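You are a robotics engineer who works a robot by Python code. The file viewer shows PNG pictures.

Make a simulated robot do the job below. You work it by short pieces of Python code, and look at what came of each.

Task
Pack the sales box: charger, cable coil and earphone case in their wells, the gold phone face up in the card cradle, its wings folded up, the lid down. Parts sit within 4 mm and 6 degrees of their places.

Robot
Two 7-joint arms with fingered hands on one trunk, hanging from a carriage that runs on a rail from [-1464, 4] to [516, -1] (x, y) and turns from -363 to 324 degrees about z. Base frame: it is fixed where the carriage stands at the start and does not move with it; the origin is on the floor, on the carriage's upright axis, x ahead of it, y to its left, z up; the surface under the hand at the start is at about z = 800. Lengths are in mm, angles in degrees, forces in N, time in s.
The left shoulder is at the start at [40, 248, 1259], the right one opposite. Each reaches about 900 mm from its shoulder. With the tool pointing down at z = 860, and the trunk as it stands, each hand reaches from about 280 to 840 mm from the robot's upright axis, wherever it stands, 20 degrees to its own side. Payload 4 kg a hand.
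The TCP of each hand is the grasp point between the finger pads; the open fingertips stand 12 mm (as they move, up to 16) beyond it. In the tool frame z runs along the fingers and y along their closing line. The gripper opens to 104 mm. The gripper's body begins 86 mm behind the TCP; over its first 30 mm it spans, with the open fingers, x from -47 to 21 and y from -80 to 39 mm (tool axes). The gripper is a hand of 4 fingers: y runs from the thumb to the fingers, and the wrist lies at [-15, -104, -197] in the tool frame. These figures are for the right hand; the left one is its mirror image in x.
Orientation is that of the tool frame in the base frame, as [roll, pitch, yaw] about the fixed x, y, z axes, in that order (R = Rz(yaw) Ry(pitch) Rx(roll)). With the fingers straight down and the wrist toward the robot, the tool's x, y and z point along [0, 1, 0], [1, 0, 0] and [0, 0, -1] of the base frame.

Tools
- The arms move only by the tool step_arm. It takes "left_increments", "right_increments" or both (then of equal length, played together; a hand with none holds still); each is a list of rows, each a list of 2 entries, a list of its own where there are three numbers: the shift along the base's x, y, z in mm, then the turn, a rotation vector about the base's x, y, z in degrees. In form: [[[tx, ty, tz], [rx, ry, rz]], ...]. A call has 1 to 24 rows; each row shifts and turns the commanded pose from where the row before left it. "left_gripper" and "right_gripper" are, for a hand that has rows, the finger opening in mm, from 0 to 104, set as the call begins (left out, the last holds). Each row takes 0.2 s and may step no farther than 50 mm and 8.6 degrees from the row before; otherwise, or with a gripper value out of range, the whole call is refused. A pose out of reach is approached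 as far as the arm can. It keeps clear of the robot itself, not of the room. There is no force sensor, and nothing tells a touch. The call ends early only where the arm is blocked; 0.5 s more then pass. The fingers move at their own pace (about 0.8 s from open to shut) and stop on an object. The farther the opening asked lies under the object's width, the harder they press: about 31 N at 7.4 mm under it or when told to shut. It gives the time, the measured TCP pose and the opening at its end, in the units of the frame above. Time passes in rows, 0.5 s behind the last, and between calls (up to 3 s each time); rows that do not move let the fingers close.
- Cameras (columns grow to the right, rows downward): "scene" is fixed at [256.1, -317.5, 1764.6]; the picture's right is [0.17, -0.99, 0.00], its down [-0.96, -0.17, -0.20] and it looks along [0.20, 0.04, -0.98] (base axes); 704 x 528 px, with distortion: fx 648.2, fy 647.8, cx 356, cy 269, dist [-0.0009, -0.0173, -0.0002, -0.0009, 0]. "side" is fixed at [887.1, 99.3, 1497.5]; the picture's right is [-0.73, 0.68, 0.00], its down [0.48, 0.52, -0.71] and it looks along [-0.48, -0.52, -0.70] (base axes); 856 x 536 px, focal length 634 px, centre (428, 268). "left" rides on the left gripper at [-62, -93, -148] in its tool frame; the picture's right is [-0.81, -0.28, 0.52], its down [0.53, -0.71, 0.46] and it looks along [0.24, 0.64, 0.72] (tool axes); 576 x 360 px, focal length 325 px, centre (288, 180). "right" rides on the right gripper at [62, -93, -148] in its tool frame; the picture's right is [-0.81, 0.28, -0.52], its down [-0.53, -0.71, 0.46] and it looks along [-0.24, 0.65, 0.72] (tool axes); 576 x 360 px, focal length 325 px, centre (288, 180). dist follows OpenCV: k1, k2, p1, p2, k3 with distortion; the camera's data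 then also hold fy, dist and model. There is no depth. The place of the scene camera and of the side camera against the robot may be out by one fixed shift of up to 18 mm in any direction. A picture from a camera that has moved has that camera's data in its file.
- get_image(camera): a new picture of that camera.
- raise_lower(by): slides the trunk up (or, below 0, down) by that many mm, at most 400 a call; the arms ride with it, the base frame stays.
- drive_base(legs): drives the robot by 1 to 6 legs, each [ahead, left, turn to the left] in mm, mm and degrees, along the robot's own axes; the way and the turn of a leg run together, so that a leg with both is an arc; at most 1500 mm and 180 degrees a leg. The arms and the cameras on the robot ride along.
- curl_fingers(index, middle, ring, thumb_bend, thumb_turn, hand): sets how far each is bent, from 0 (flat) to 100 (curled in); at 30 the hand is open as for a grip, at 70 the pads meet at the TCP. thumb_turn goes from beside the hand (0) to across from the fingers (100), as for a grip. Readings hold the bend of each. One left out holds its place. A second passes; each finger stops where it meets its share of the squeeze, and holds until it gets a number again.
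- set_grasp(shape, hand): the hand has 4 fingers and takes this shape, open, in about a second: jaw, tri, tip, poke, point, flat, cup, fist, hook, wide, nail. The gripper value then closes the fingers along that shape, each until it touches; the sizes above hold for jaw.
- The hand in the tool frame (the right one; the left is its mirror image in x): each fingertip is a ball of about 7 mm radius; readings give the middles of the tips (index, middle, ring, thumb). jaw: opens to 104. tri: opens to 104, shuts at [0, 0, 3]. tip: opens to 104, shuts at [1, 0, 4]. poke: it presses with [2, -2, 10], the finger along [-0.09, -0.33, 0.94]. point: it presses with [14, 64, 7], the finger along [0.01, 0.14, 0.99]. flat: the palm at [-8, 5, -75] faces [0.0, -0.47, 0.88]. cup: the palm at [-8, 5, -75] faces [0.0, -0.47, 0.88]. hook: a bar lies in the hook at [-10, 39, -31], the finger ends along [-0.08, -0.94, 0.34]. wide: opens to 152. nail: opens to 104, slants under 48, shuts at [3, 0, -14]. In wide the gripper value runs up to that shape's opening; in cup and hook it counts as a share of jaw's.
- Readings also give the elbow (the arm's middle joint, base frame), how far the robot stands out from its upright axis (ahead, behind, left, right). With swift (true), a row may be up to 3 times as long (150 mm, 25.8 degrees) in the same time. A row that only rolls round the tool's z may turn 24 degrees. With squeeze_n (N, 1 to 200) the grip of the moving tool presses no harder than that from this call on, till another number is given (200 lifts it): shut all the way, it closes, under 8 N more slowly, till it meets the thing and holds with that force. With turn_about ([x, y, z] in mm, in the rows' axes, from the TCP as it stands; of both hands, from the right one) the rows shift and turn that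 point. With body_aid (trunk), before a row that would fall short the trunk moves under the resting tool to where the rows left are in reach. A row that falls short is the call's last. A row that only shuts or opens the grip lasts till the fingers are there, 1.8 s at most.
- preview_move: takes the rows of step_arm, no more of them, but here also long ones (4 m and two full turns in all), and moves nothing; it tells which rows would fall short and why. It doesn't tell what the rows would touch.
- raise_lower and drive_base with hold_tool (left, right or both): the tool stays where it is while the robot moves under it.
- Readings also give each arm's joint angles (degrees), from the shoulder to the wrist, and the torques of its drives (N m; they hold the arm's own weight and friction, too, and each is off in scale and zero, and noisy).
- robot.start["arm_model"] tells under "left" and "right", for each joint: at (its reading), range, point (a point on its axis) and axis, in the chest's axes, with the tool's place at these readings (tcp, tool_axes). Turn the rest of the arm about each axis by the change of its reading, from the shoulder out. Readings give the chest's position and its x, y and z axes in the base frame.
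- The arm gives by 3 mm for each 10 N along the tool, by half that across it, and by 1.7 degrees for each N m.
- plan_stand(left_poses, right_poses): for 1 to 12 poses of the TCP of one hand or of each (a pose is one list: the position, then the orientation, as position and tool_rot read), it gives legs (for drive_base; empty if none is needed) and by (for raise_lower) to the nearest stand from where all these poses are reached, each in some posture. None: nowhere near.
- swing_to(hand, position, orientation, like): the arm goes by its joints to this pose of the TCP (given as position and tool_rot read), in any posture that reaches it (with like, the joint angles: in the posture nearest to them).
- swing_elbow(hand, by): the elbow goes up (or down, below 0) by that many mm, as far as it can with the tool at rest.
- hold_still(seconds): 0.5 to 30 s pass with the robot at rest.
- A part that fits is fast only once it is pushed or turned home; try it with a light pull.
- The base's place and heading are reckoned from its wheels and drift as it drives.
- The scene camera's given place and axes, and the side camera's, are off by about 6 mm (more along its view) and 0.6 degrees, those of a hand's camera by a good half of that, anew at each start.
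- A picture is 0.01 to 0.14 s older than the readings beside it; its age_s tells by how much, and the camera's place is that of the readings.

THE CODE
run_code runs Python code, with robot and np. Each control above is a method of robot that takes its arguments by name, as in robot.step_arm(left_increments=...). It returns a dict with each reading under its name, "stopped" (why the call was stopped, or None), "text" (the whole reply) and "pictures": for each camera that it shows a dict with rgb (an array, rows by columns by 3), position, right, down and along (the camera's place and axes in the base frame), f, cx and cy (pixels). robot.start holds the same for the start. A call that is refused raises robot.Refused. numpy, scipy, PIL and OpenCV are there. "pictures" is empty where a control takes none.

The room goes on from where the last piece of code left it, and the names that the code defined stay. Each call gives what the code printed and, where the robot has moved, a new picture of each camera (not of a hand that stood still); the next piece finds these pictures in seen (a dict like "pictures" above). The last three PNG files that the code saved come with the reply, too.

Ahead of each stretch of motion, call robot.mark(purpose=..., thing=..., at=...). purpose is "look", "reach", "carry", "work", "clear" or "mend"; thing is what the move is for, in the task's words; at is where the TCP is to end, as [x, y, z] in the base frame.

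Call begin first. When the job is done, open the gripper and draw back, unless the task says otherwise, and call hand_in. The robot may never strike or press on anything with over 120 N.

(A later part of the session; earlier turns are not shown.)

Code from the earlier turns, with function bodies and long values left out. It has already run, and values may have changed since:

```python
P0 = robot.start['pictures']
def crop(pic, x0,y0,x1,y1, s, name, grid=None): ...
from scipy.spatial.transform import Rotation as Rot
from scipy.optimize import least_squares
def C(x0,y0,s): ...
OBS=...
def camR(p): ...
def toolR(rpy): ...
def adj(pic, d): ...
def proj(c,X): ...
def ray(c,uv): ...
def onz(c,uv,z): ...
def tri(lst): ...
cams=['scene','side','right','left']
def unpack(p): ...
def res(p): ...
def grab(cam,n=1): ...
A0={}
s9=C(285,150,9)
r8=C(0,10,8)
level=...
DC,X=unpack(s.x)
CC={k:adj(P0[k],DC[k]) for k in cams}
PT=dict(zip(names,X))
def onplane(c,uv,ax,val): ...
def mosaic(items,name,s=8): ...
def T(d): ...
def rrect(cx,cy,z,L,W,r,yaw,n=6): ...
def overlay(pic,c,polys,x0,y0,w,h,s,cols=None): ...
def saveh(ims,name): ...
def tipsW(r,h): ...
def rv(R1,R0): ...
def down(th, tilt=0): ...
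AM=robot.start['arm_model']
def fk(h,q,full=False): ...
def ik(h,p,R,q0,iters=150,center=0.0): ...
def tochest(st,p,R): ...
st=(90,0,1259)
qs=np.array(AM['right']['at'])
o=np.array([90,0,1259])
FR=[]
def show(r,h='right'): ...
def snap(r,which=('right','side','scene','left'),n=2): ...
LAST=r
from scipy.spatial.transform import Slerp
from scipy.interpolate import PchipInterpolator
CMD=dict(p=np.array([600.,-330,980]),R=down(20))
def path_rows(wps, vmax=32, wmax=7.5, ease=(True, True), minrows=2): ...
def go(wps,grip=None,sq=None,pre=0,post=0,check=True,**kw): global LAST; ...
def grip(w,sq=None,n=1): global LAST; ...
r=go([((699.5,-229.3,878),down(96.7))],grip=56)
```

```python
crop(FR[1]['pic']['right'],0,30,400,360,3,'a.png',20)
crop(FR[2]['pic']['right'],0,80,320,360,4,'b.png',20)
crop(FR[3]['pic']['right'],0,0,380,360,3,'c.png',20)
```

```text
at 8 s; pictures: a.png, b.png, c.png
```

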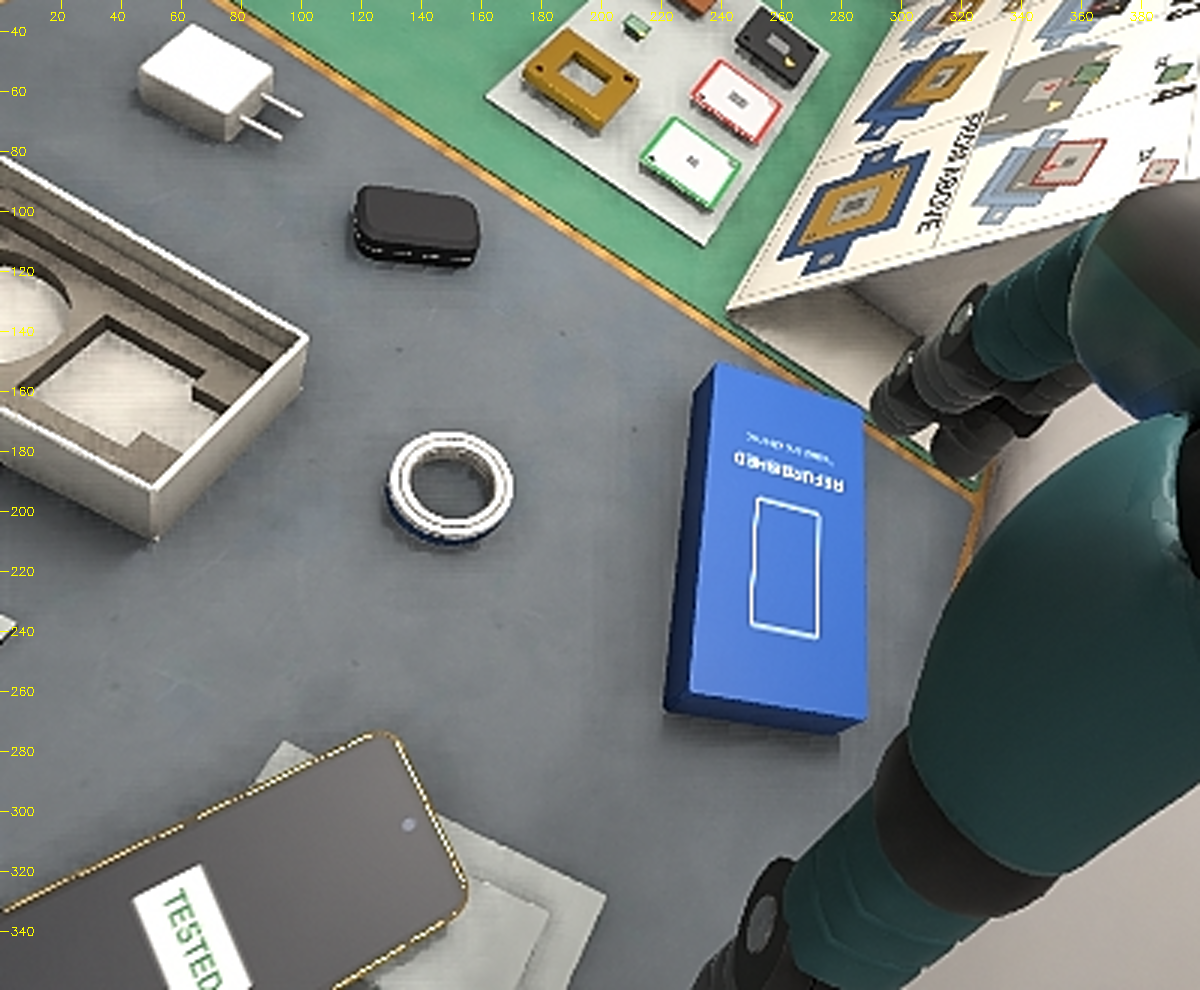

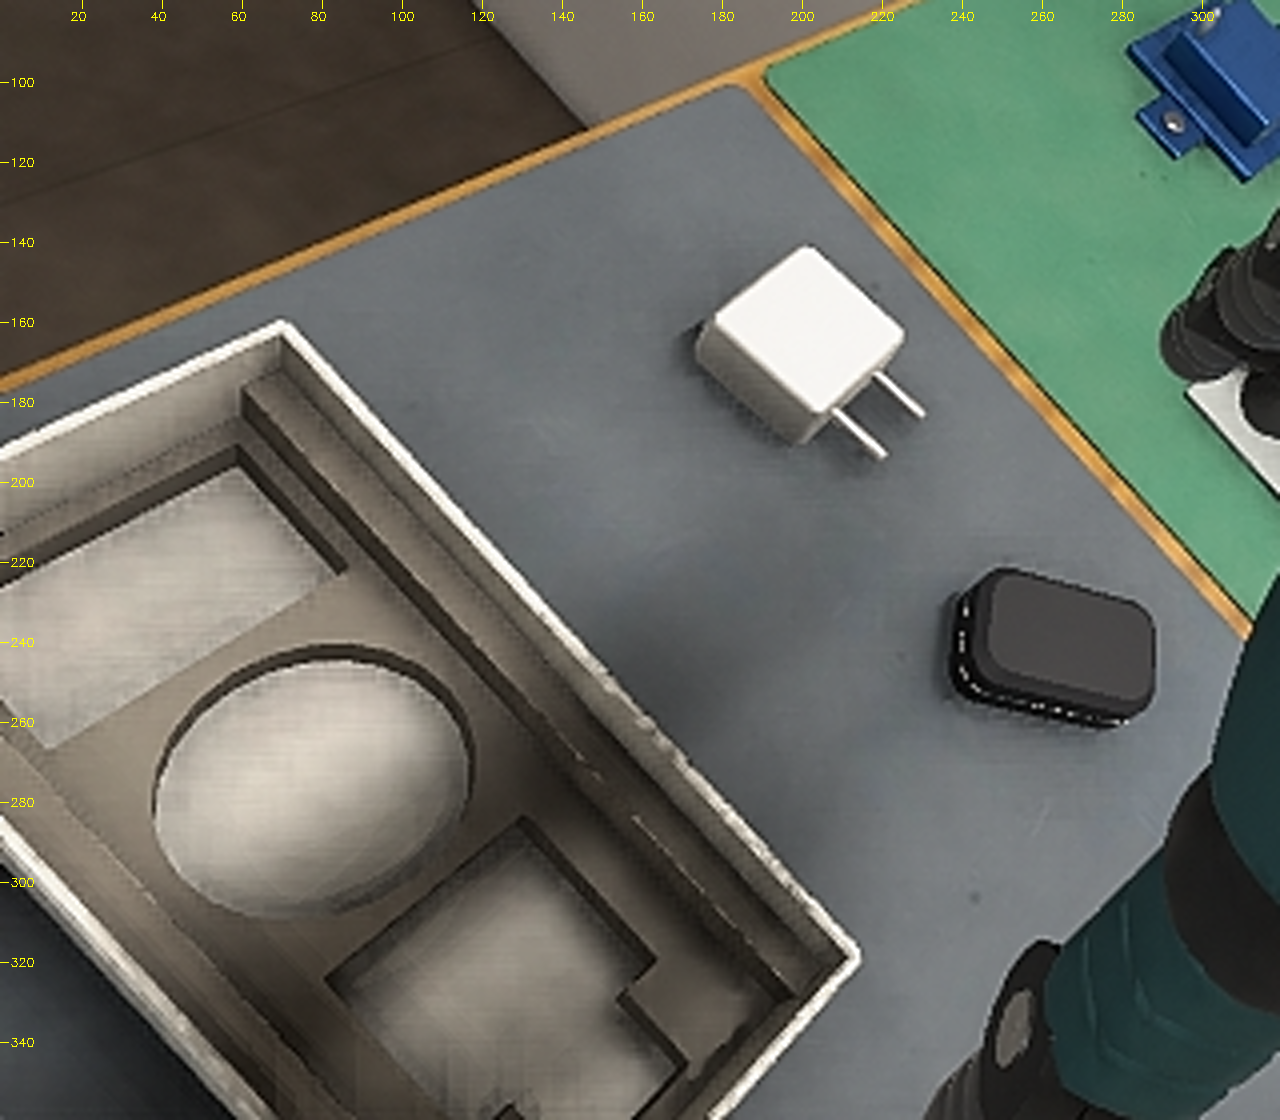

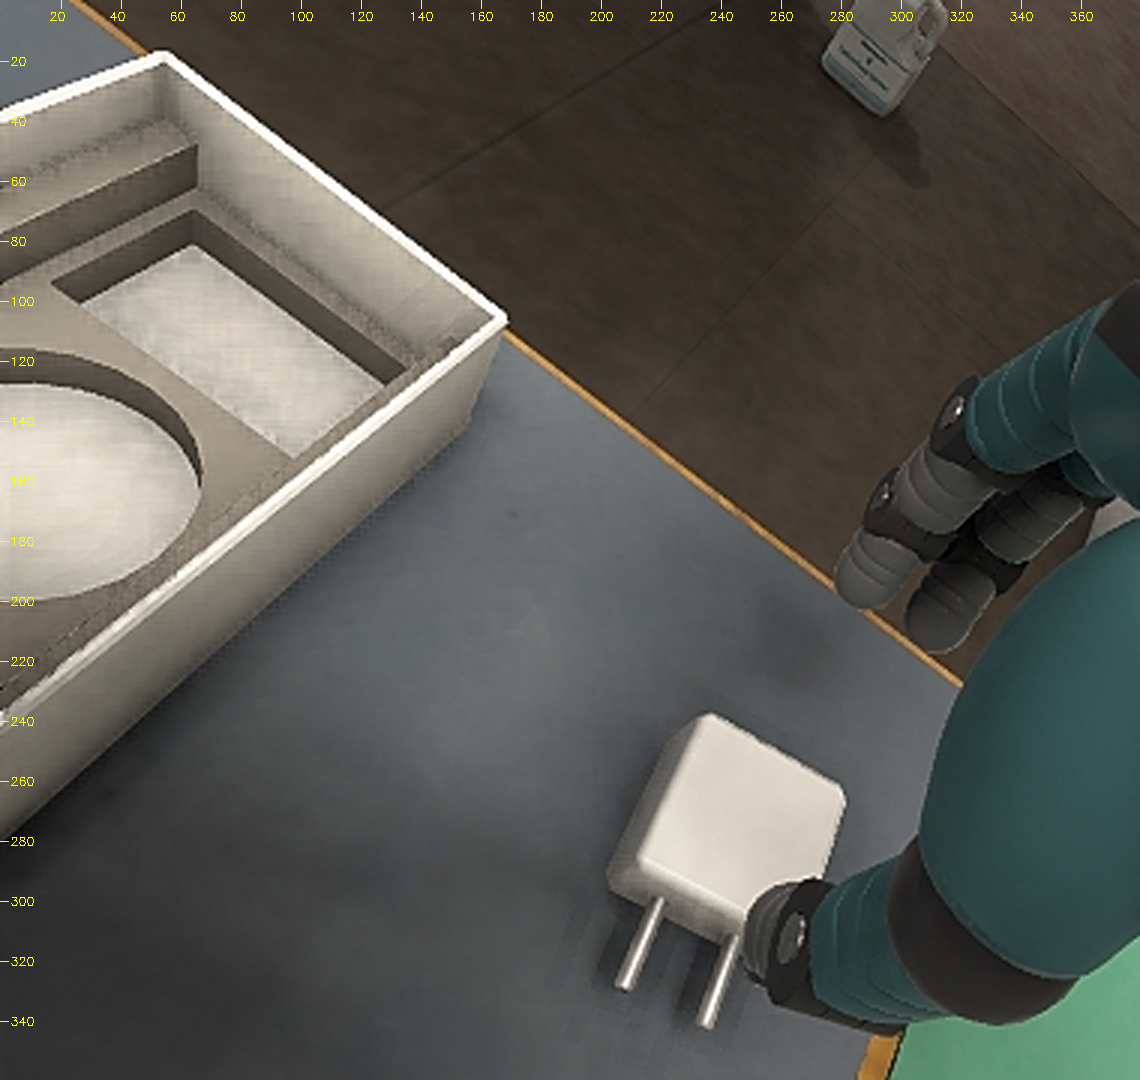

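```python
OB=[]
for n,d in OBS.items():
    for k,uv in d.items():
        if n not in('ctFR','ctNR','ptNR'): OB.append((0,k,n,uv))
def addob(f,cam,cf,d):
    for n,xy in d.items(): OB.append((f,cam,n,cf(*xy)))
addob(1,'right',C(0,30,3),dict(boxFR=(305,339),boxNR=(155,488),botNR=(156,541),botFR=(301,388),prongF=(302,114),prongN=(282,137),W1=(107,315),W2=(205,371),W3=(192,389),W4=(141,432),
 lidFL=(717,364),lidNL=(690,692),lidNR=(866,719),lidbNL=(664,711),ico1=(759,497),ico2=(820,514),ico3=(818,637),ico4=(753,622),dot=(409,825),lab1=(202,865),lab4=(132,899),psFL=(285,741),psFR=(607,896)))
addob(2,'right',C(0,80,4),dict(boxFL=(283,326),boxFR=(853,957),E2=(238,444),E1=(348,570),E3=(50,750),W1=(524,815),W2=(658,959),W3=(618,996),W6=(326,981),W8=(690,1062),W4=(510,1103),prongF=(923,414),prongN=(884,456)))
addob(3,'right',C(0,0,3),dict(boxNL=(163,56),boxFL=(502,318),E3=(51,283),E4=(195,209),E1=(295,459),prongN=(624,987),prongF=(706,1024)))
OB.append((0,'scene','E4',s9(152,547))); PT['E4']=np.array([518.3,-183.6,821.4]); level[3].append('E4')
TIP=[(3,'right','right',0,C(0,0,3)(865,578),1.5),(3,'right','right',1,C(0,0,3)(940,620),1.5),
 (0,'side','right',0,C(335,0,7)(272,487),1.5),(0,'side','right',3,C(335,0,7)(706,280),1.5),
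 (0,'side','left',0,C(605-140,230,6)(953,620),2.5),(0,'side','left',2,C(605-140,230,6)(1160,735),2.5)]
def hand_cam(pic,r,h,d,e=np.zeros(6),b=None):
    c=adj(pic,d); p=np.array(r[h+'_position']); Re=Rot.from_rotvec(np.radians(e[3:])).as_matrix()
    c['pos']=p+e[:3]+Re@(c['pos']-p); c['R']=Re@c['R']
    if b is not None:
        Rb=toolR([0,0,b[2]]); c['pos']=Rb@c['pos']+[b[0],b[1],0]; c['R']=Rb@c['R']
    return c
CAL=dict(d={k:DC[k].copy() for k in cams})
def BA(verbose=True):
    nm=sorted({o[2] for o in OB}); keys=sorted({(o[0],o[1]) for o in OB if o[1] in('right','left')}|{(t[0],t[2]) for t in TIP})
    groups={}
    for o in OB: groups.setdefault((o[0],o[1]),[]).append((nm.index(o[2]),o[3]))
    groups={k:(np.array([a for a,b in v]),np.array([b for a,b in v])) for k,v in groups.items()}
    n0=24+3+3+4; n1=n0+6*len(keys)
    def parts(p):
        D={k:p[6*i:6*i+6].copy() for i,k in enumerate(cams)}
        for k in('scene','side'): D[k][:3]+=camR(P0[k]).T@p[24:27]
        return D,p[27:30],dict(zip(cams,p[30:34])),{k:p[n0+6*i:n0+6*i+6] for i,k in enumerate(keys)},p[n1:].reshape(-1,3)
    def getc(f,k,D,b,fs,E):
        c=adj(P0[k],D[k]) if k in('scene','side') else hand_cam(FR[f]['pic'][k],FR[f]['r'],k,D[k],E.get((f,k),np.zeros(6)),b if f==0 else None)
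        c['f']*=1+fs[k]/100; c['fy']*=1+fs[k]/100; return c
    def tipw(f,h,i,b,E):
        r=FR[f]['r']; e=E[(f,h)]; X=tipsW(r,h)[i]+e[:3]
        return toolR([0,0,b[2]])@X+[b[0],b[1],0] if f==0 else X
    def fun(p):
        D,b,fs,E,X=parts(p); r=[]
        for (f,k),(idx,uv) in groups.items(): r.append(((proj(getc(f,k,D,b,fs,E),X[idx])-uv)/0.35).ravel())
        for f,k,h,i,uv,sg in TIP: r.append((proj(getc(f,k,D,b,fs,E),tipw(f,h,i,b,E))[0]-uv)/sg)
        for i,k in enumerate(cams): r.append(p[6*i:6*i+6]/((4,4,6,.4,.4,.4) if i<2 else (2,2,3,.25,.25,.25)))
        r+= [p[24:27]/9,b/[2,1.5,.15],p[30:34]/0.3]+[e/[.6,.6,.6,.08,.08,.08] for e in E.values()]
        for g in level:
            z=X[[nm.index(n) for n in g],2]; r.append((z-z.mean())/0.2)
        return np.concatenate(r)
    x0=np.r_[np.zeros(n1),np.array([PT[n] for n in nm]).ravel()]
    if 'x' in CAL: x0[:n0]=CAL['x']
    s=least_squares(fun,x0,loss='soft_l1',f_scale=2,max_nfev=25)
    D,b,fs,E,X=parts(s.x); CAL.update(x=s.x[:n0],d=D,b=b,fs=fs,E=E); PT.update(zip(nm,X))
    cov=np.linalg.inv(s.jac.T@s.jac); sd=np.sqrt(np.diag(cov))
    CAL['cam']=lambda f,k,use=True:getc(f,k,D,b,fs,E if use else {})
    for k in('scene','side'): CC[k]=CAL['cam'](0,k)
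    if verbose:
        print({k:v.round(2).tolist() for k,v in D.items()},b.round(2).tolist(),{k:round(v,2) for k,v in fs.items()})
        for k,e in E.items(): print(k,e.round(2).tolist())
        for (f,k),(idx,uv) in groups.items():
            e=proj(CAL['cam'](f,k),X[idx])-uv; print(f,k,'rms',round(float(np.sqrt((e**2).mean())),2),'worst',nm[idx[np.abs(e).max(1).argmax()]],round(float(np.abs(e).max()),1))
        for f,k,h,i,uv,sg in TIP: print('tip',f,k,h,i,proj(CAL['cam'](f,k),tipw(f,h,i,b,E))[0]-uv)
        print('sd W1',sd[n1+3*nm.index('W1'):][:3])
BA()
for n in PT: 
    if n[:3] in('box','bot','pro','lid','car') or n[0] in 'WE': print(n,PT[n],end='; ')
F=FR[3]; tr=tipsW(F['r'],'right')
saveh([overlay(F['pic']['scene'],CC['scene'],[t[None] for t in tr],295,20,110,110,7),overlay(F['pic']['side'],CC['side'],[t[None] for t in tr],315,385,100,100,7)],'a.png')
saveh([overlay(F['pic']['right'],CAL['cam'](3,'right'),[t[None] for t in tr],190,100,200,260,4)],'b.png')
```

```text
{'scene': [-6.14, 0.88, 7.49, -0.09, 0.01, -0.24], 'side': [-1.07, 9.95, -1.74, -0.14, -0.28, 0.21], 'right': [-0.38, -1.53, 7.73, -0.21, -0.19, 0.19], 'left': [-0.82, 1.29, -1.86, -0.02, -0.09, -0.03]} [-0.39, -0.86, 0.06] {'scene': np.float64(-0.04), 'side': np.float64(-0.01), 'right': np.float64(0.04), 'left': np.float64(-0.09)}
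(0, 'left') [-0.12, 0.01, 0.07, -0.0, -0.01, 0.0]
(0, 'right') [0.09, -0.14, -0.25, -0.04, -0.01, 0.02]
(1, 'right') [0.03, 0.36, 0.06, 0.07, 0.0, -0.07]
(2, 'right') [-0.2, -0.52, 0.07, -0.04, 0.03, 0.05]
(3, 'right') [0.08, 0.37, 0.39, 0.01, 0.02, -0.02]
0 scene rms 0.23 worst E4 0.8
0 side rms 0.21 worst W3 0.7
0 right rms 0.18 worst W3 0.6
0 left rms 0.21 worst W1 0.5
1 right rms 0.27 worst lidFL 0.9
2 right rms 0.22 worst W3 0.9
3 right rms 0.13 worst E4 0.2
tip 3 right right 0 [-0.4 -0.4]
tip 3 right right 1 [-2.2 -0. ]
tip 0 side right 0 [-0.5  0.9]
tip 0 side right 3 [-0.8  0. ]
tip 0 side left 0 [ 1.3 -0.4]
tip 0 side left 2 [-0.4  1.5]
sd W1 [0.6 0.6 1.2]
boxFL [ 592.5 -174.6  846. ]; boxFR [ 591.8 -348.6  845.9]; boxNR [ 508.3 -348.8  846. ]; boxNL [ 508.1 -174.5  845.9]; botNR [ 507.  -349.7  803.1]; botNL [ 507.1 -173.7  802.9]; botFR [ 593.2 -350.1  804.1]; prongF [ 718.  -264.8  814.1]; prongN [ 699.1 -267.3  813.8]; cardFR [ 462.2 -283.8  819.5]; cardFL [ 438.1 -179.4  817.4]; cardNL [ 274.5 -217.7  799.9]; cardNR [ 298.3 -321.9  802.4]; lidFL [ 713.7 -499.8  833.4]; lidFR [ 744.6 -585.2  833.4]; lidNR [ 574.  -645.7  833.5]; lidNL [ 543.6 -560.7  833.4]; lidbNL [ 544.1 -560.8  800.4]; lidbFL [ 714.  -500.4  800.7]; W1 [ 571.8 -281.2  816.6]; W2 [ 571.8 -322.4  816.7]; W3 [ 562.6 -322.6  816.5]; W4 [ 536.5 -322.3  816.5]; W5 [ 528.6 -322.5  816.6]; W6 [ 528.3 -281.5  816.5]; W7 [ 536.7 -342.5  816.6]; W8 [ 563.5 -342.5  816.6]; E1 [ 578.8 -216.3  816.5]; E2 [ 579.3 -180.8  816.6]; E3 [ 521.6 -216.2  816.6]; E4 [ 521.6 -180.7  816.6];
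at 8 s; pictures: a.png, b.png
```

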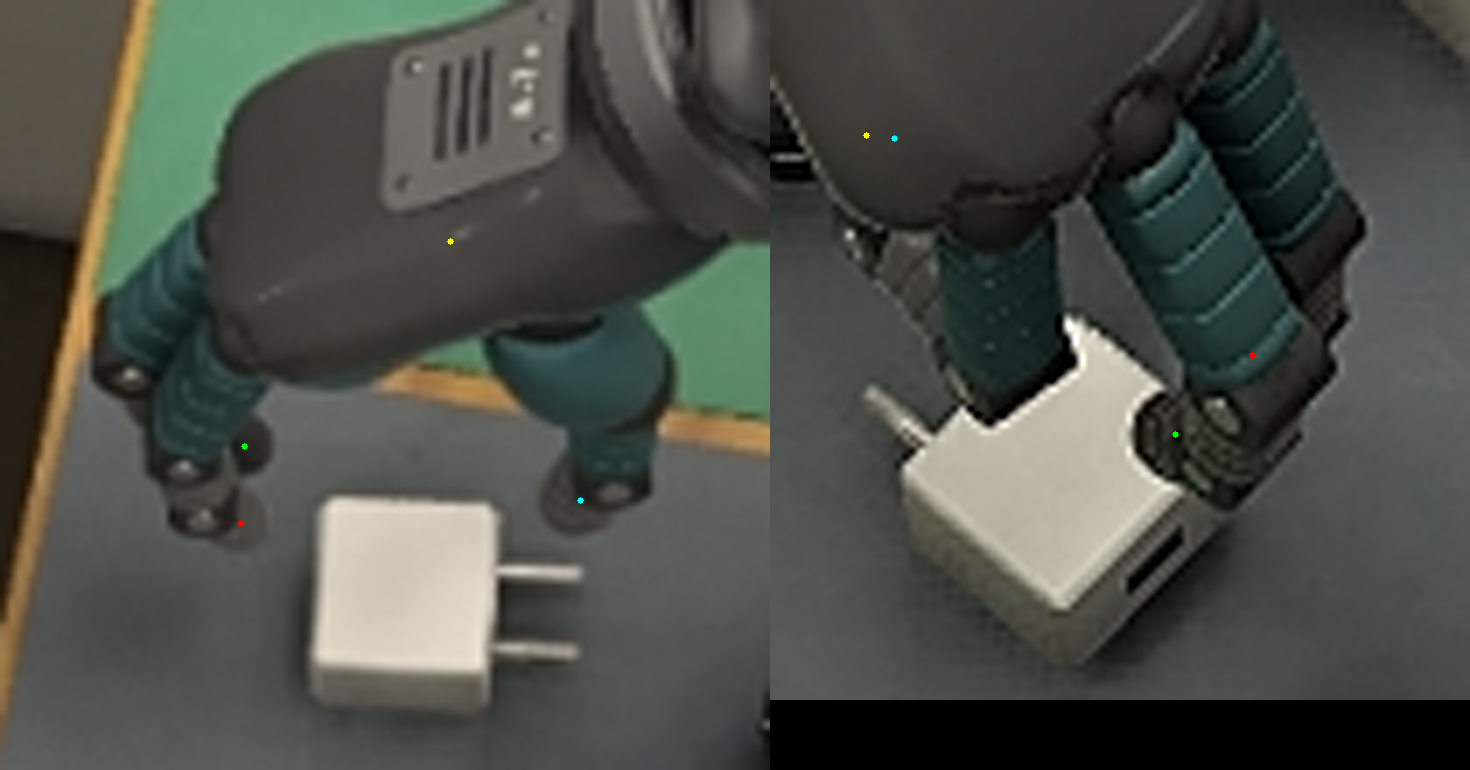

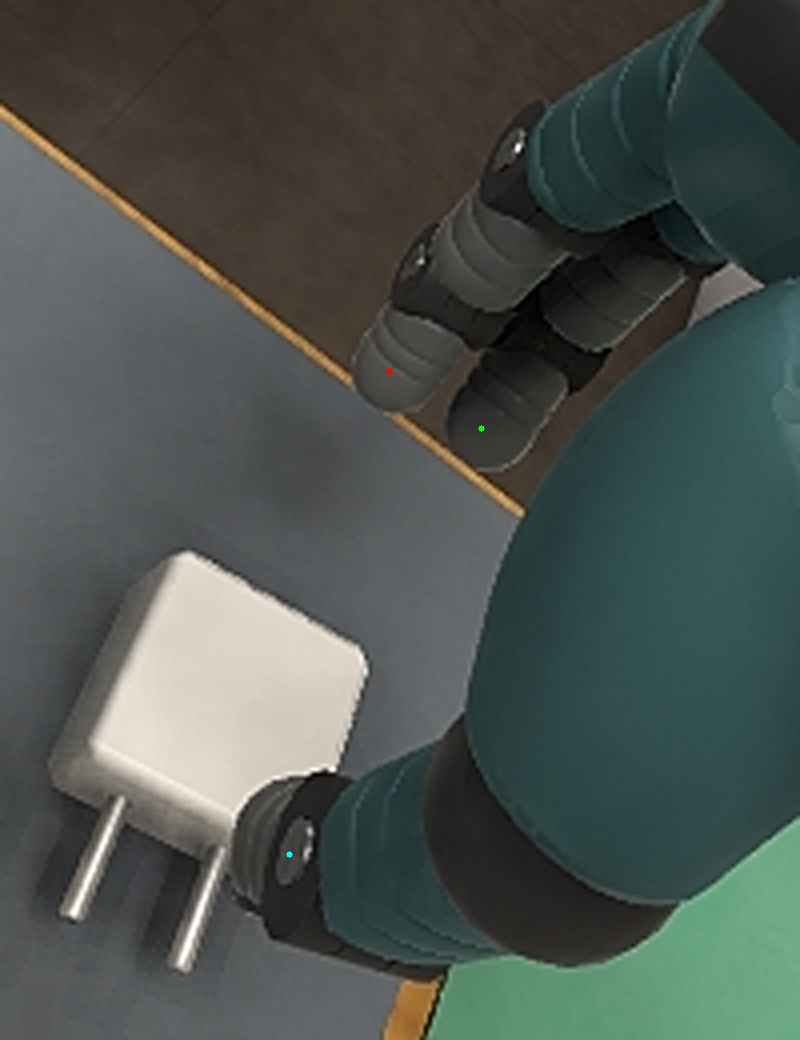

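```python
def totool(r,X,h='right'): return (np.array(X)-r[h+'_position'])@toolR(r[h+'_tool_rot'])
cs=C(295,20,7); cr=C(190,100,4); cR=CAL['cam'](3,'right')
for n,a,b in [('iPIP',(180,470),(513,150)),('iDIP',(202,517),(417,262)),('tIP',(616,492),(297,850))]:
    X=tri([(CC['scene'],cs(*a)),(cR,cr(*b))]); print(n,totool(FR[3]['r'],X))
print('mPIP',totool(FR[3]['r'],tri([(CC['scene'],cs(126,376)),(CC['side'],C(315-110,385,7)(1218,415))])))
c0={k:CAL['cam'](0,k) for k in cams}
def T(d): return tri([(c0[k],uv) for k,uv in d.items()])
for n,a,b in [('iPIP0',(128,193),(364,180)),('iDIP0',(100,172),(310,220))]:
    X=T(dict(scene=C(555,255,6)(*a),right=C(200,80,3)(*b),side=C(335,0,7)(*((352,272) if n=='iPIP0' else (317,407))))); print(n,totool(FR[0]['r'],X))
print('tIP0',totool(FR[0]['r'],T(dict(scene=C(555,255,6)(70,790),right=C(200,80,3)(163,768),side=C(335,0,7)(720,203)))))
a=C(330,80,8); b=C(325-60,425,8); c=C(405-120,55,8)
ch=np.array([T(dict(scene=a(92,88),side=b(733,378),left=c(1021,235),right=r8(836,26))),
T(dict(scene=a(289,97),side=b(548,218),left=c(1190,86),right=r8(1020,145))),
T(dict(scene=a(277,287),side=b(740,38),left=c(1348,186),right=r8(922,235))),
T(dict(scene=a(77,278),side=b(924,184),left=c(1160,333),right=r8(722,122)))])
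print(ch,ch.mean(0))
a=C(437,170,8); b=C(307-60,280,8); c=C(152-120,118,8)
ring=tri([(c0['scene'],a(246,231)),(c0['side'],b(720,224)),(c0['right'],c(1210,235)),(CAL['cam'](1,'right'),C(0,30,3)(451,482))]); print('ring',ring)
a=C(392,90,8); b=C(275-60,365,8); c=C(482-120,5,8)
case=tri([(c0['scene'],a(251,226)),(c0['side'],b(722,190)),(c0['left'],c(1205,210)),(CAL['cam'](2,'right'),C(0,80,4)(1069,636))]); print('case',case)
def charger_model(p,yaw,L=38,W=40,H=22,ch=1.2):
    # p: middle of the top face; prongs toward local -y
    R=toolR([0,0,yaw]) if np.isscalar(yaw) else yaw; out=[]
    for z,i in ((0,ch),(-ch,0),(-H+ch,0)):
        out.append(rrect(0,0,z,W-2*i,L-2*i,1.5,0,3)@R.T+p)
    for sx in(-9.5,9.5): out.append(np.array([[sx,-L/2,-H/2],[sx,-L/2-19,-H/2]])@R.T+p)
    return out
pl=charger_model(ch.mean(0),6.7)
saveh([overlay(FR[3]['pic']['right'],cR,pl,190,225,110,125,7),overlay(FR[2]['pic']['right'],CAL['cam'](2,'right'),pl,165,130,80,80,8)],'a.png')
```

```text
iPIP [ 17.6  44.8 -36.6]
iDIP [ 15.9  41.7 -12.4]
tIP [  8.6 -43.1 -19.4]
mPIP [-11.1  54.5 -24.8]
iPIP0 [ 16.1  42.6 -37.1]
iDIP0 [ 14.2  51.2 -13.5]
tIP0 [  9.6 -54.2 -19. ]
[[ 721.1 -206.6  823. ]
 [ 725.7 -244.5  823.1]
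 [ 686.5 -248.8  823.1]
 [ 681.7 -211.   823.3]] [ 703.7 -227.8  823.1]
ring [ 583.9 -426.3  815.7]
case [ 698.4 -339.2  823.7]
at 8 s; pictures: a.png
```

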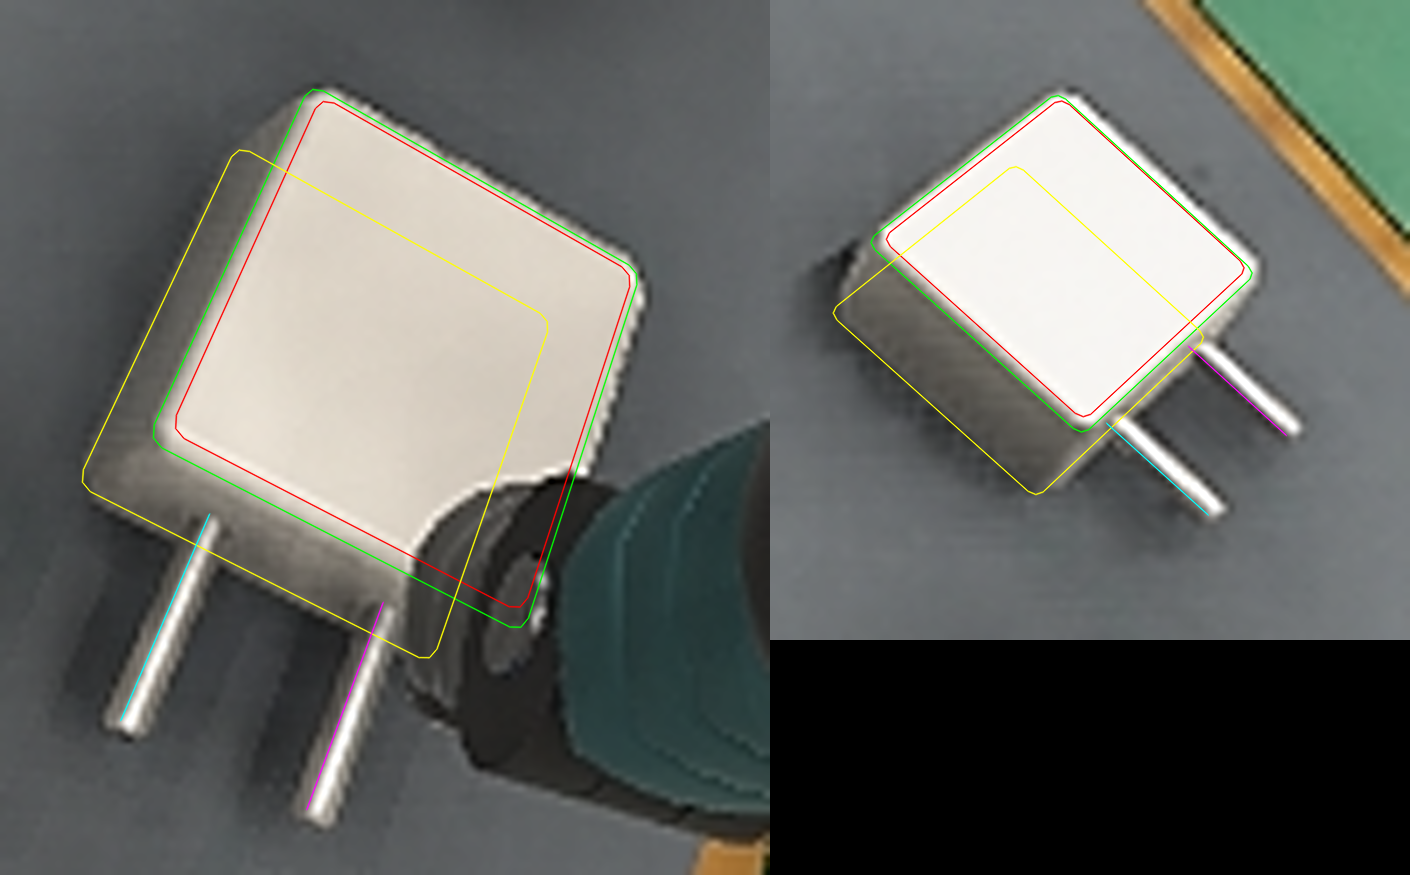

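```python
robot.mark(purpose='reach',thing='charger',at=[704.4,-227.8,820.4])
r=go([((704.4,-227.8,850),down(96.7,3)),((704.4,-227.8,820.4),down(96.7,4))],vmax=20)
r=grip(0,sq=8)
F=snap(r)
print(tipsW(r,'right'))
```

```text
rows 5 cmd [ 704.4 -227.8  820.4] err [1.3 1.  0.8] [0.1, 0.01, 0.0]
t 9.8 stopped None pos [705.7, -226.8, 821.2] rot [-176.1, 0.0, -173.3] open 55.3 bend [49.0, 48.0, 95.0, 49.0, 100.0]
  tips [[8.6, 34.8, 3.8], [-9.0, 35.1, 3.8], [-24.8, -7.1, -55.2], [-0.4, -36.1, 3.3]] q [54.0, 24.7, -51.0, 44.8, 86.0, -79.7, -90.7] elb [389.1, -364.3, 1095.8] chest [91.1, 0.6, 1260.0] [87.9, 0.5, -0.2]
  tq [20.07, 3.44, 5.26, 4.81, 0.48, -0.05, 0.08]
t 11.5 stopped None pos [705.5, -227.2, 821.2] rot [-176.1, 0.0, -173.3] open 36.0 bend [57.0, 57.0, 99.0, 56.0, 100.0]
  tips [[8.7, 24.1, 4.2], [-8.7, 23.4, 2.9], [-24.8, -7.0, -60.7], [0.0, -26.6, 3.0]] q [54.0, 24.8, -51.0, 44.9, 86.0, -79.7, -90.7] elb [389.1, -364.3, 1095.8] chest [91.1, 0.6, 1260.0] [87.9, 0.5, -0.2]
  tq [20.68, 2.71, 5.24, 4.73, 0.51, -0.05, 0.04]
  err [1.1 0.6 0.8]
frame 4
[[ 694.1 -204.6  815.4]
 [ 711.4 -203.2  816.7]
 [ 730.5 -227.1  882.2]
 [ 708.6 -253.8  820. ]]
at 11 s; pictures: scene, right, side
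```

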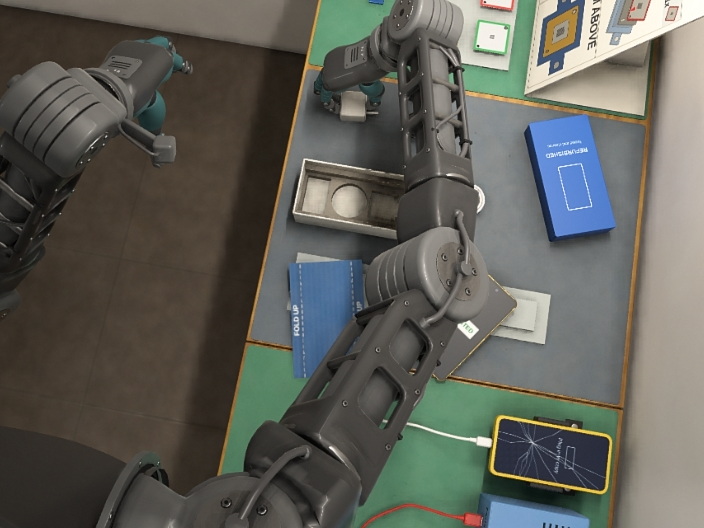

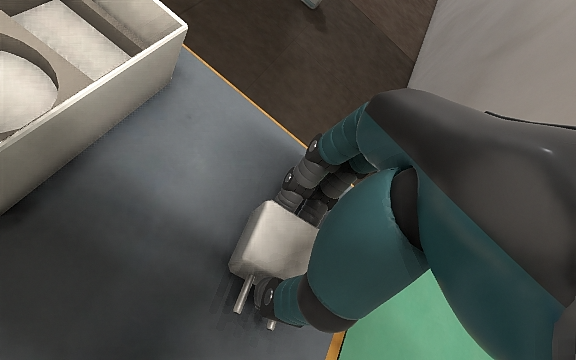

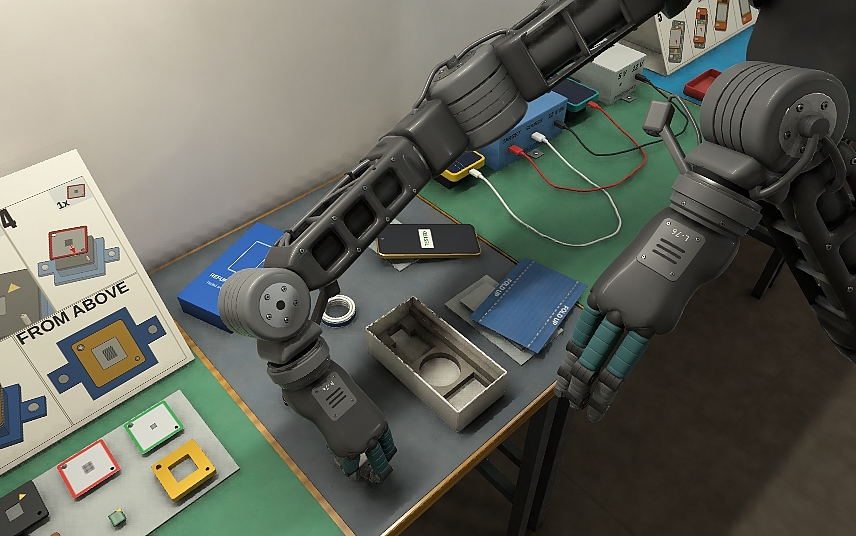

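```python
F=FR[4]; cR=CAL['cam'](4,'right'); tr=tipsW(F['r'],'right')
pl=charger_model(np.array([704.4,-227.8,823.1]),6.7)
saveh([overlay(F['pic']['right'],cR,pl+[t[None] for t in tr],210,120,140,220,5),overlay(F['pic']['scene'],CC['scene'],pl+[t[None] for t in tr],300,45,100,90,8)],'a.png')
```

```text
at 11 s; pictures: a.png
```

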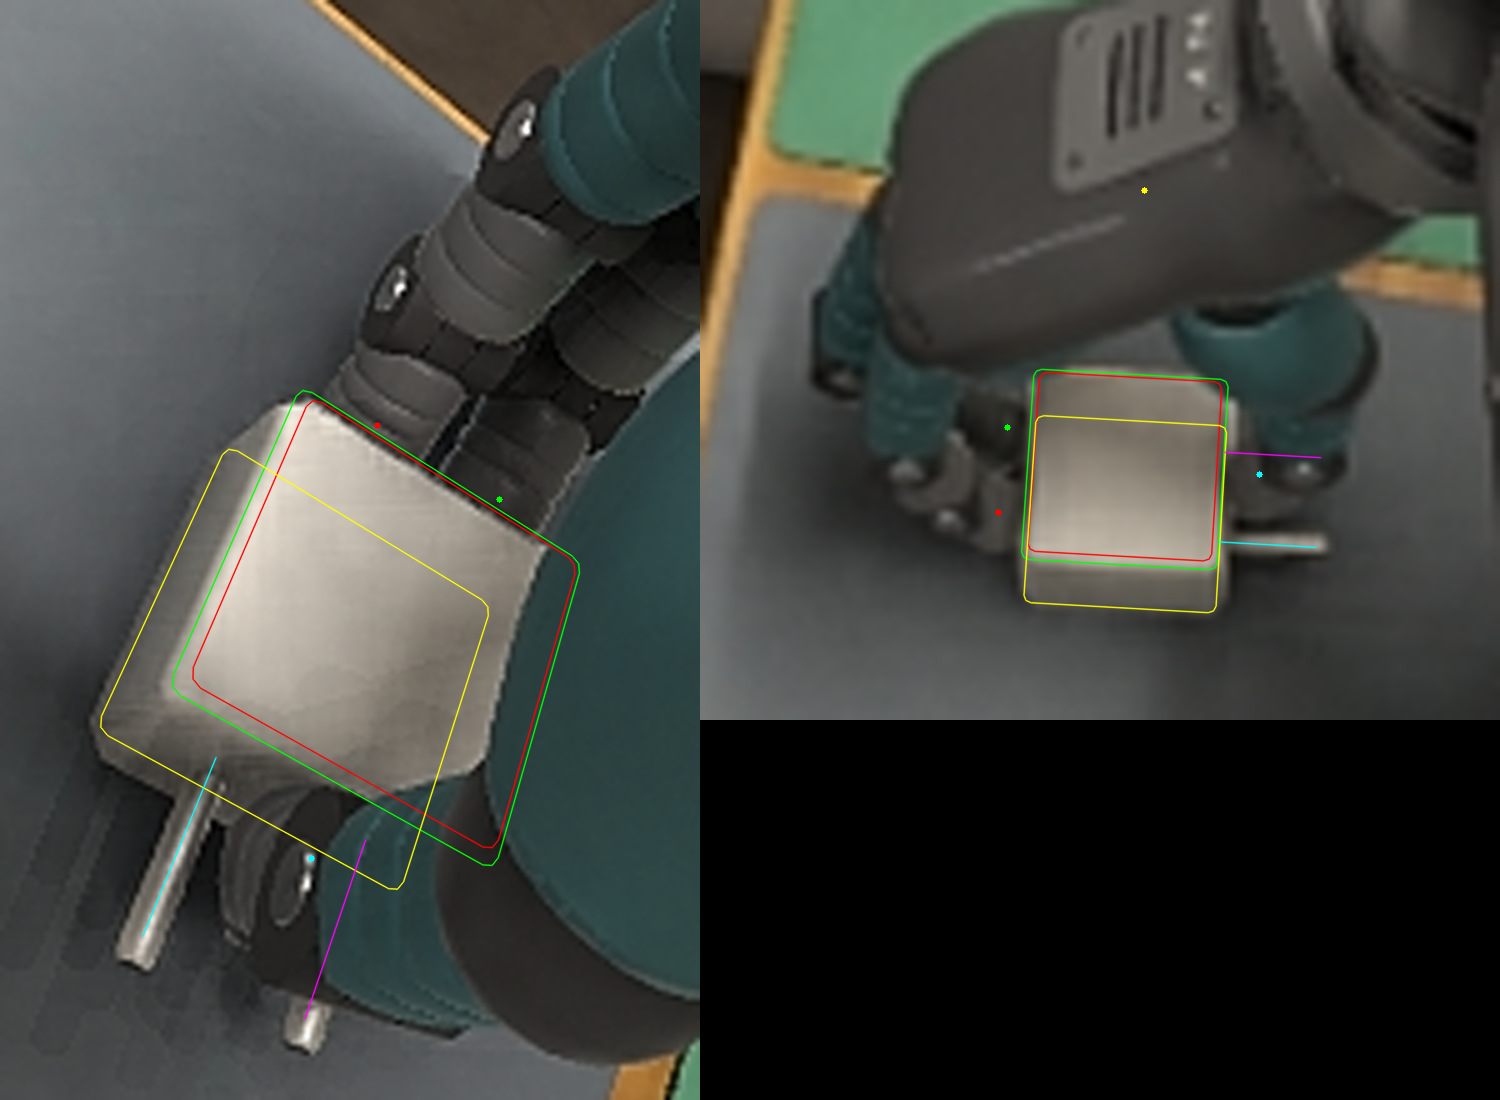

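```python
cs=C(300-87.5,45,8); cr=C(210,120,5)
for n,a,b in [('iPIP',(905,472),(517,128)),('iDIP',(950,520),(393,286)),('tIP',(1303,472),(292,888))]:
    X=tri([(CC['scene'],cs(*a)),(cR,cr(*b))]); print(n,totool(FR[4]['r'],X))
robot.mark(purpose='carry',thing='charger',at=[550.5,-300.5,830])
r=go([((700,-230,860),down(96,4)),((660,-250,892),down(94,4)),((580,-290,892),down(91,4)),((550.5,-300.5,870),down(90,4)),((550.5,-300.5,856),down(90,4))])
F=snap(r)
```

```text
iPIP [ 19.5  37.5 -34.3]
iDIP [17.5 31.6 -9.7]
tIP [  7.1 -36.1 -12.3]
rows 9 cmd [ 550.5 -300.5  856. ] err [-0.3  0.2 -1.3] [0.1, 0.2, -0.0]
t 13.8 stopped None pos [550.2, -300.3, 854.7] rot [-176.1, -0.2, -180.0] open 35.8 bend [57.0, 57.0, 100.0, 56.0, 100.0]
  tips [[8.7, 24.1, 4.2], [-8.2, 23.5, 4.2], [-25.4, -3.8, -66.6], [0.0, -26.6, 3.0]] q [31.1, 60.0, -45.4, 95.4, 95.0, -70.2, -71.4] elb [241.4, -519.5, 1115.4] chest [91.0, 0.5, 1259.6] [87.9, 0.5, -0.2]
  tq [13.01, 8.88, 7.81, 3.84, 0.5, 0.1, 0.06]
frame 5
at 14 s; pictures: scene, right, side
```

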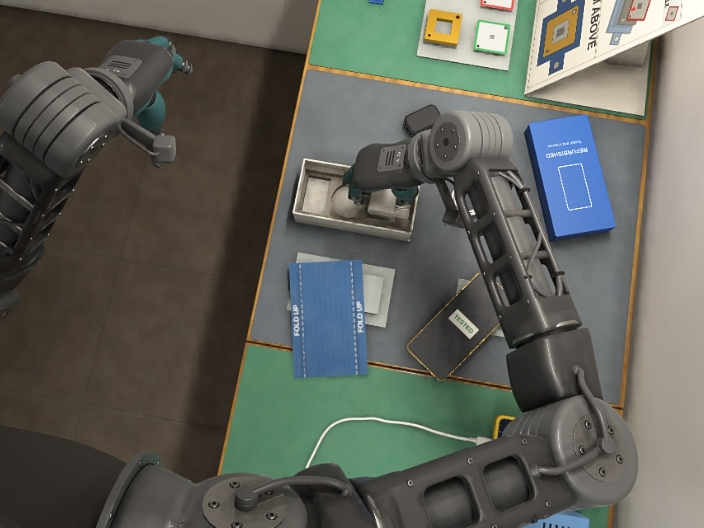

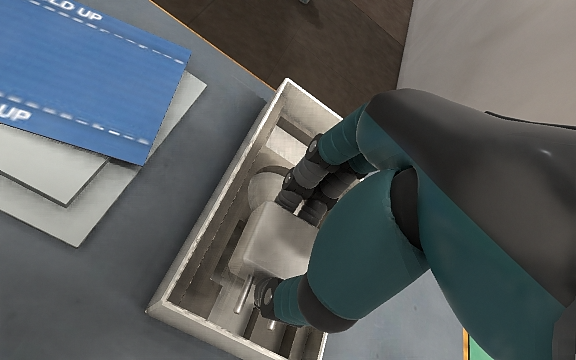

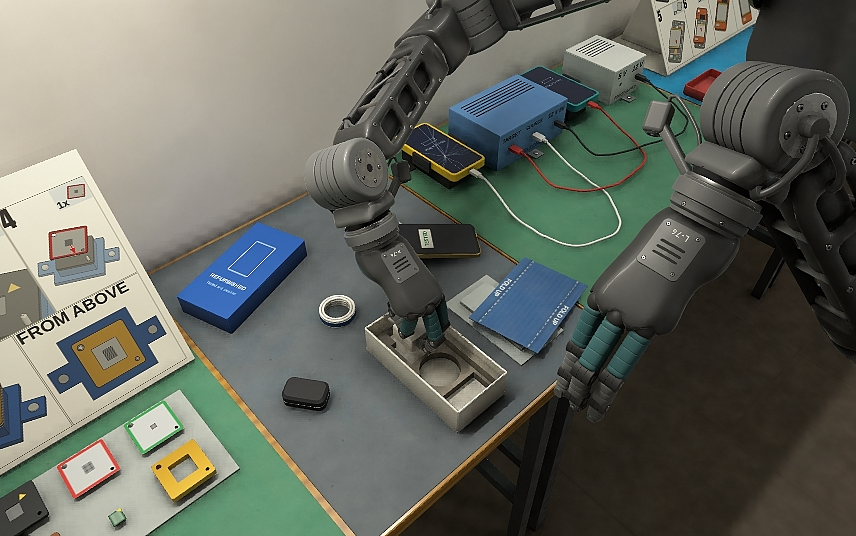

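```python
BOX=dict(c=np.array([550.15,-261.6]),yaw=-0.1)
def box_model(z0=0):
    R=toolR([0,0,BOX['yaw']]); o=np.r_[BOX['c'],0]
    def W(P): return np.array(P,float)@R.T+o
    zi=816.6; out=[]
    out.append(W([[42.05,87.05,846],[42.05,-87.05,846],[-42.05,-87.05,846],[-42.05,87.05,846],[42.05,87.05,846]]))
    out.append(W([[21.6,-19.7,zi],[21.6,-60.8,zi],[13.2,-60.8,zi],[13.2,-80.9,zi],[-13.2,-80.9,zi],[-13.2,-60.8,zi],[-21.6,-60.8,zi],[-21.6,-19.7,zi],[21.6,-19.7,zi]]))
    out.append(W([[28.7,45.4,zi],[28.7,80.9,zi],[-28.7,80.9,zi],[-28.7,45.4,zi],[28.7,45.4,zi]]))
    t=np.linspace(0,2*np.pi,40); out.append(W(np.c_[27.4*np.cos(t),12.6+27.4*np.sin(t),np.full(40,zi)]))
    return out
F=FR[5]; cR=CAL['cam'](5,'right'); r4=FR[4]['r']; r5=F['r']
def carry(pR,ra,rb):
    Ra=toolR(ra['right_tool_rot']); Rb=toolR(rb['right_tool_rot']); D=Rb@Ra.T
    return D@(pR[0]-ra['right_position'])+rb['right_position'], D@pR[1]
cp,cRm=carry((np.array([704.6,-229,823.1]),toolR([0,0,6.7])),r4,r5); print(cp,Rot.from_matrix(cRm).as_euler('xyz',degrees=True))
pl=box_model()+charger_model(cp,cRm)
saveh([overlay(F['pic']['right'],cR,pl,130,65,230,295,4),overlay(F['pic']['right'],cR,[],130,185,170,175,5)],'a.png')
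saveh([overlay(F['pic']['scene'],CC['scene'],pl,335,160,100,90,8),overlay(F['pic']['side'],CC['side'],pl,360,295,110,100,7)],'b.png')
crop(F['pic']['right'],0,20,300,330,4,'c.png',20)
```

```text
[ 549.1 -302.   856.6] [-0.   0.2  0. ]
at 14 s; pictures: a.png, b.png, c.png
```

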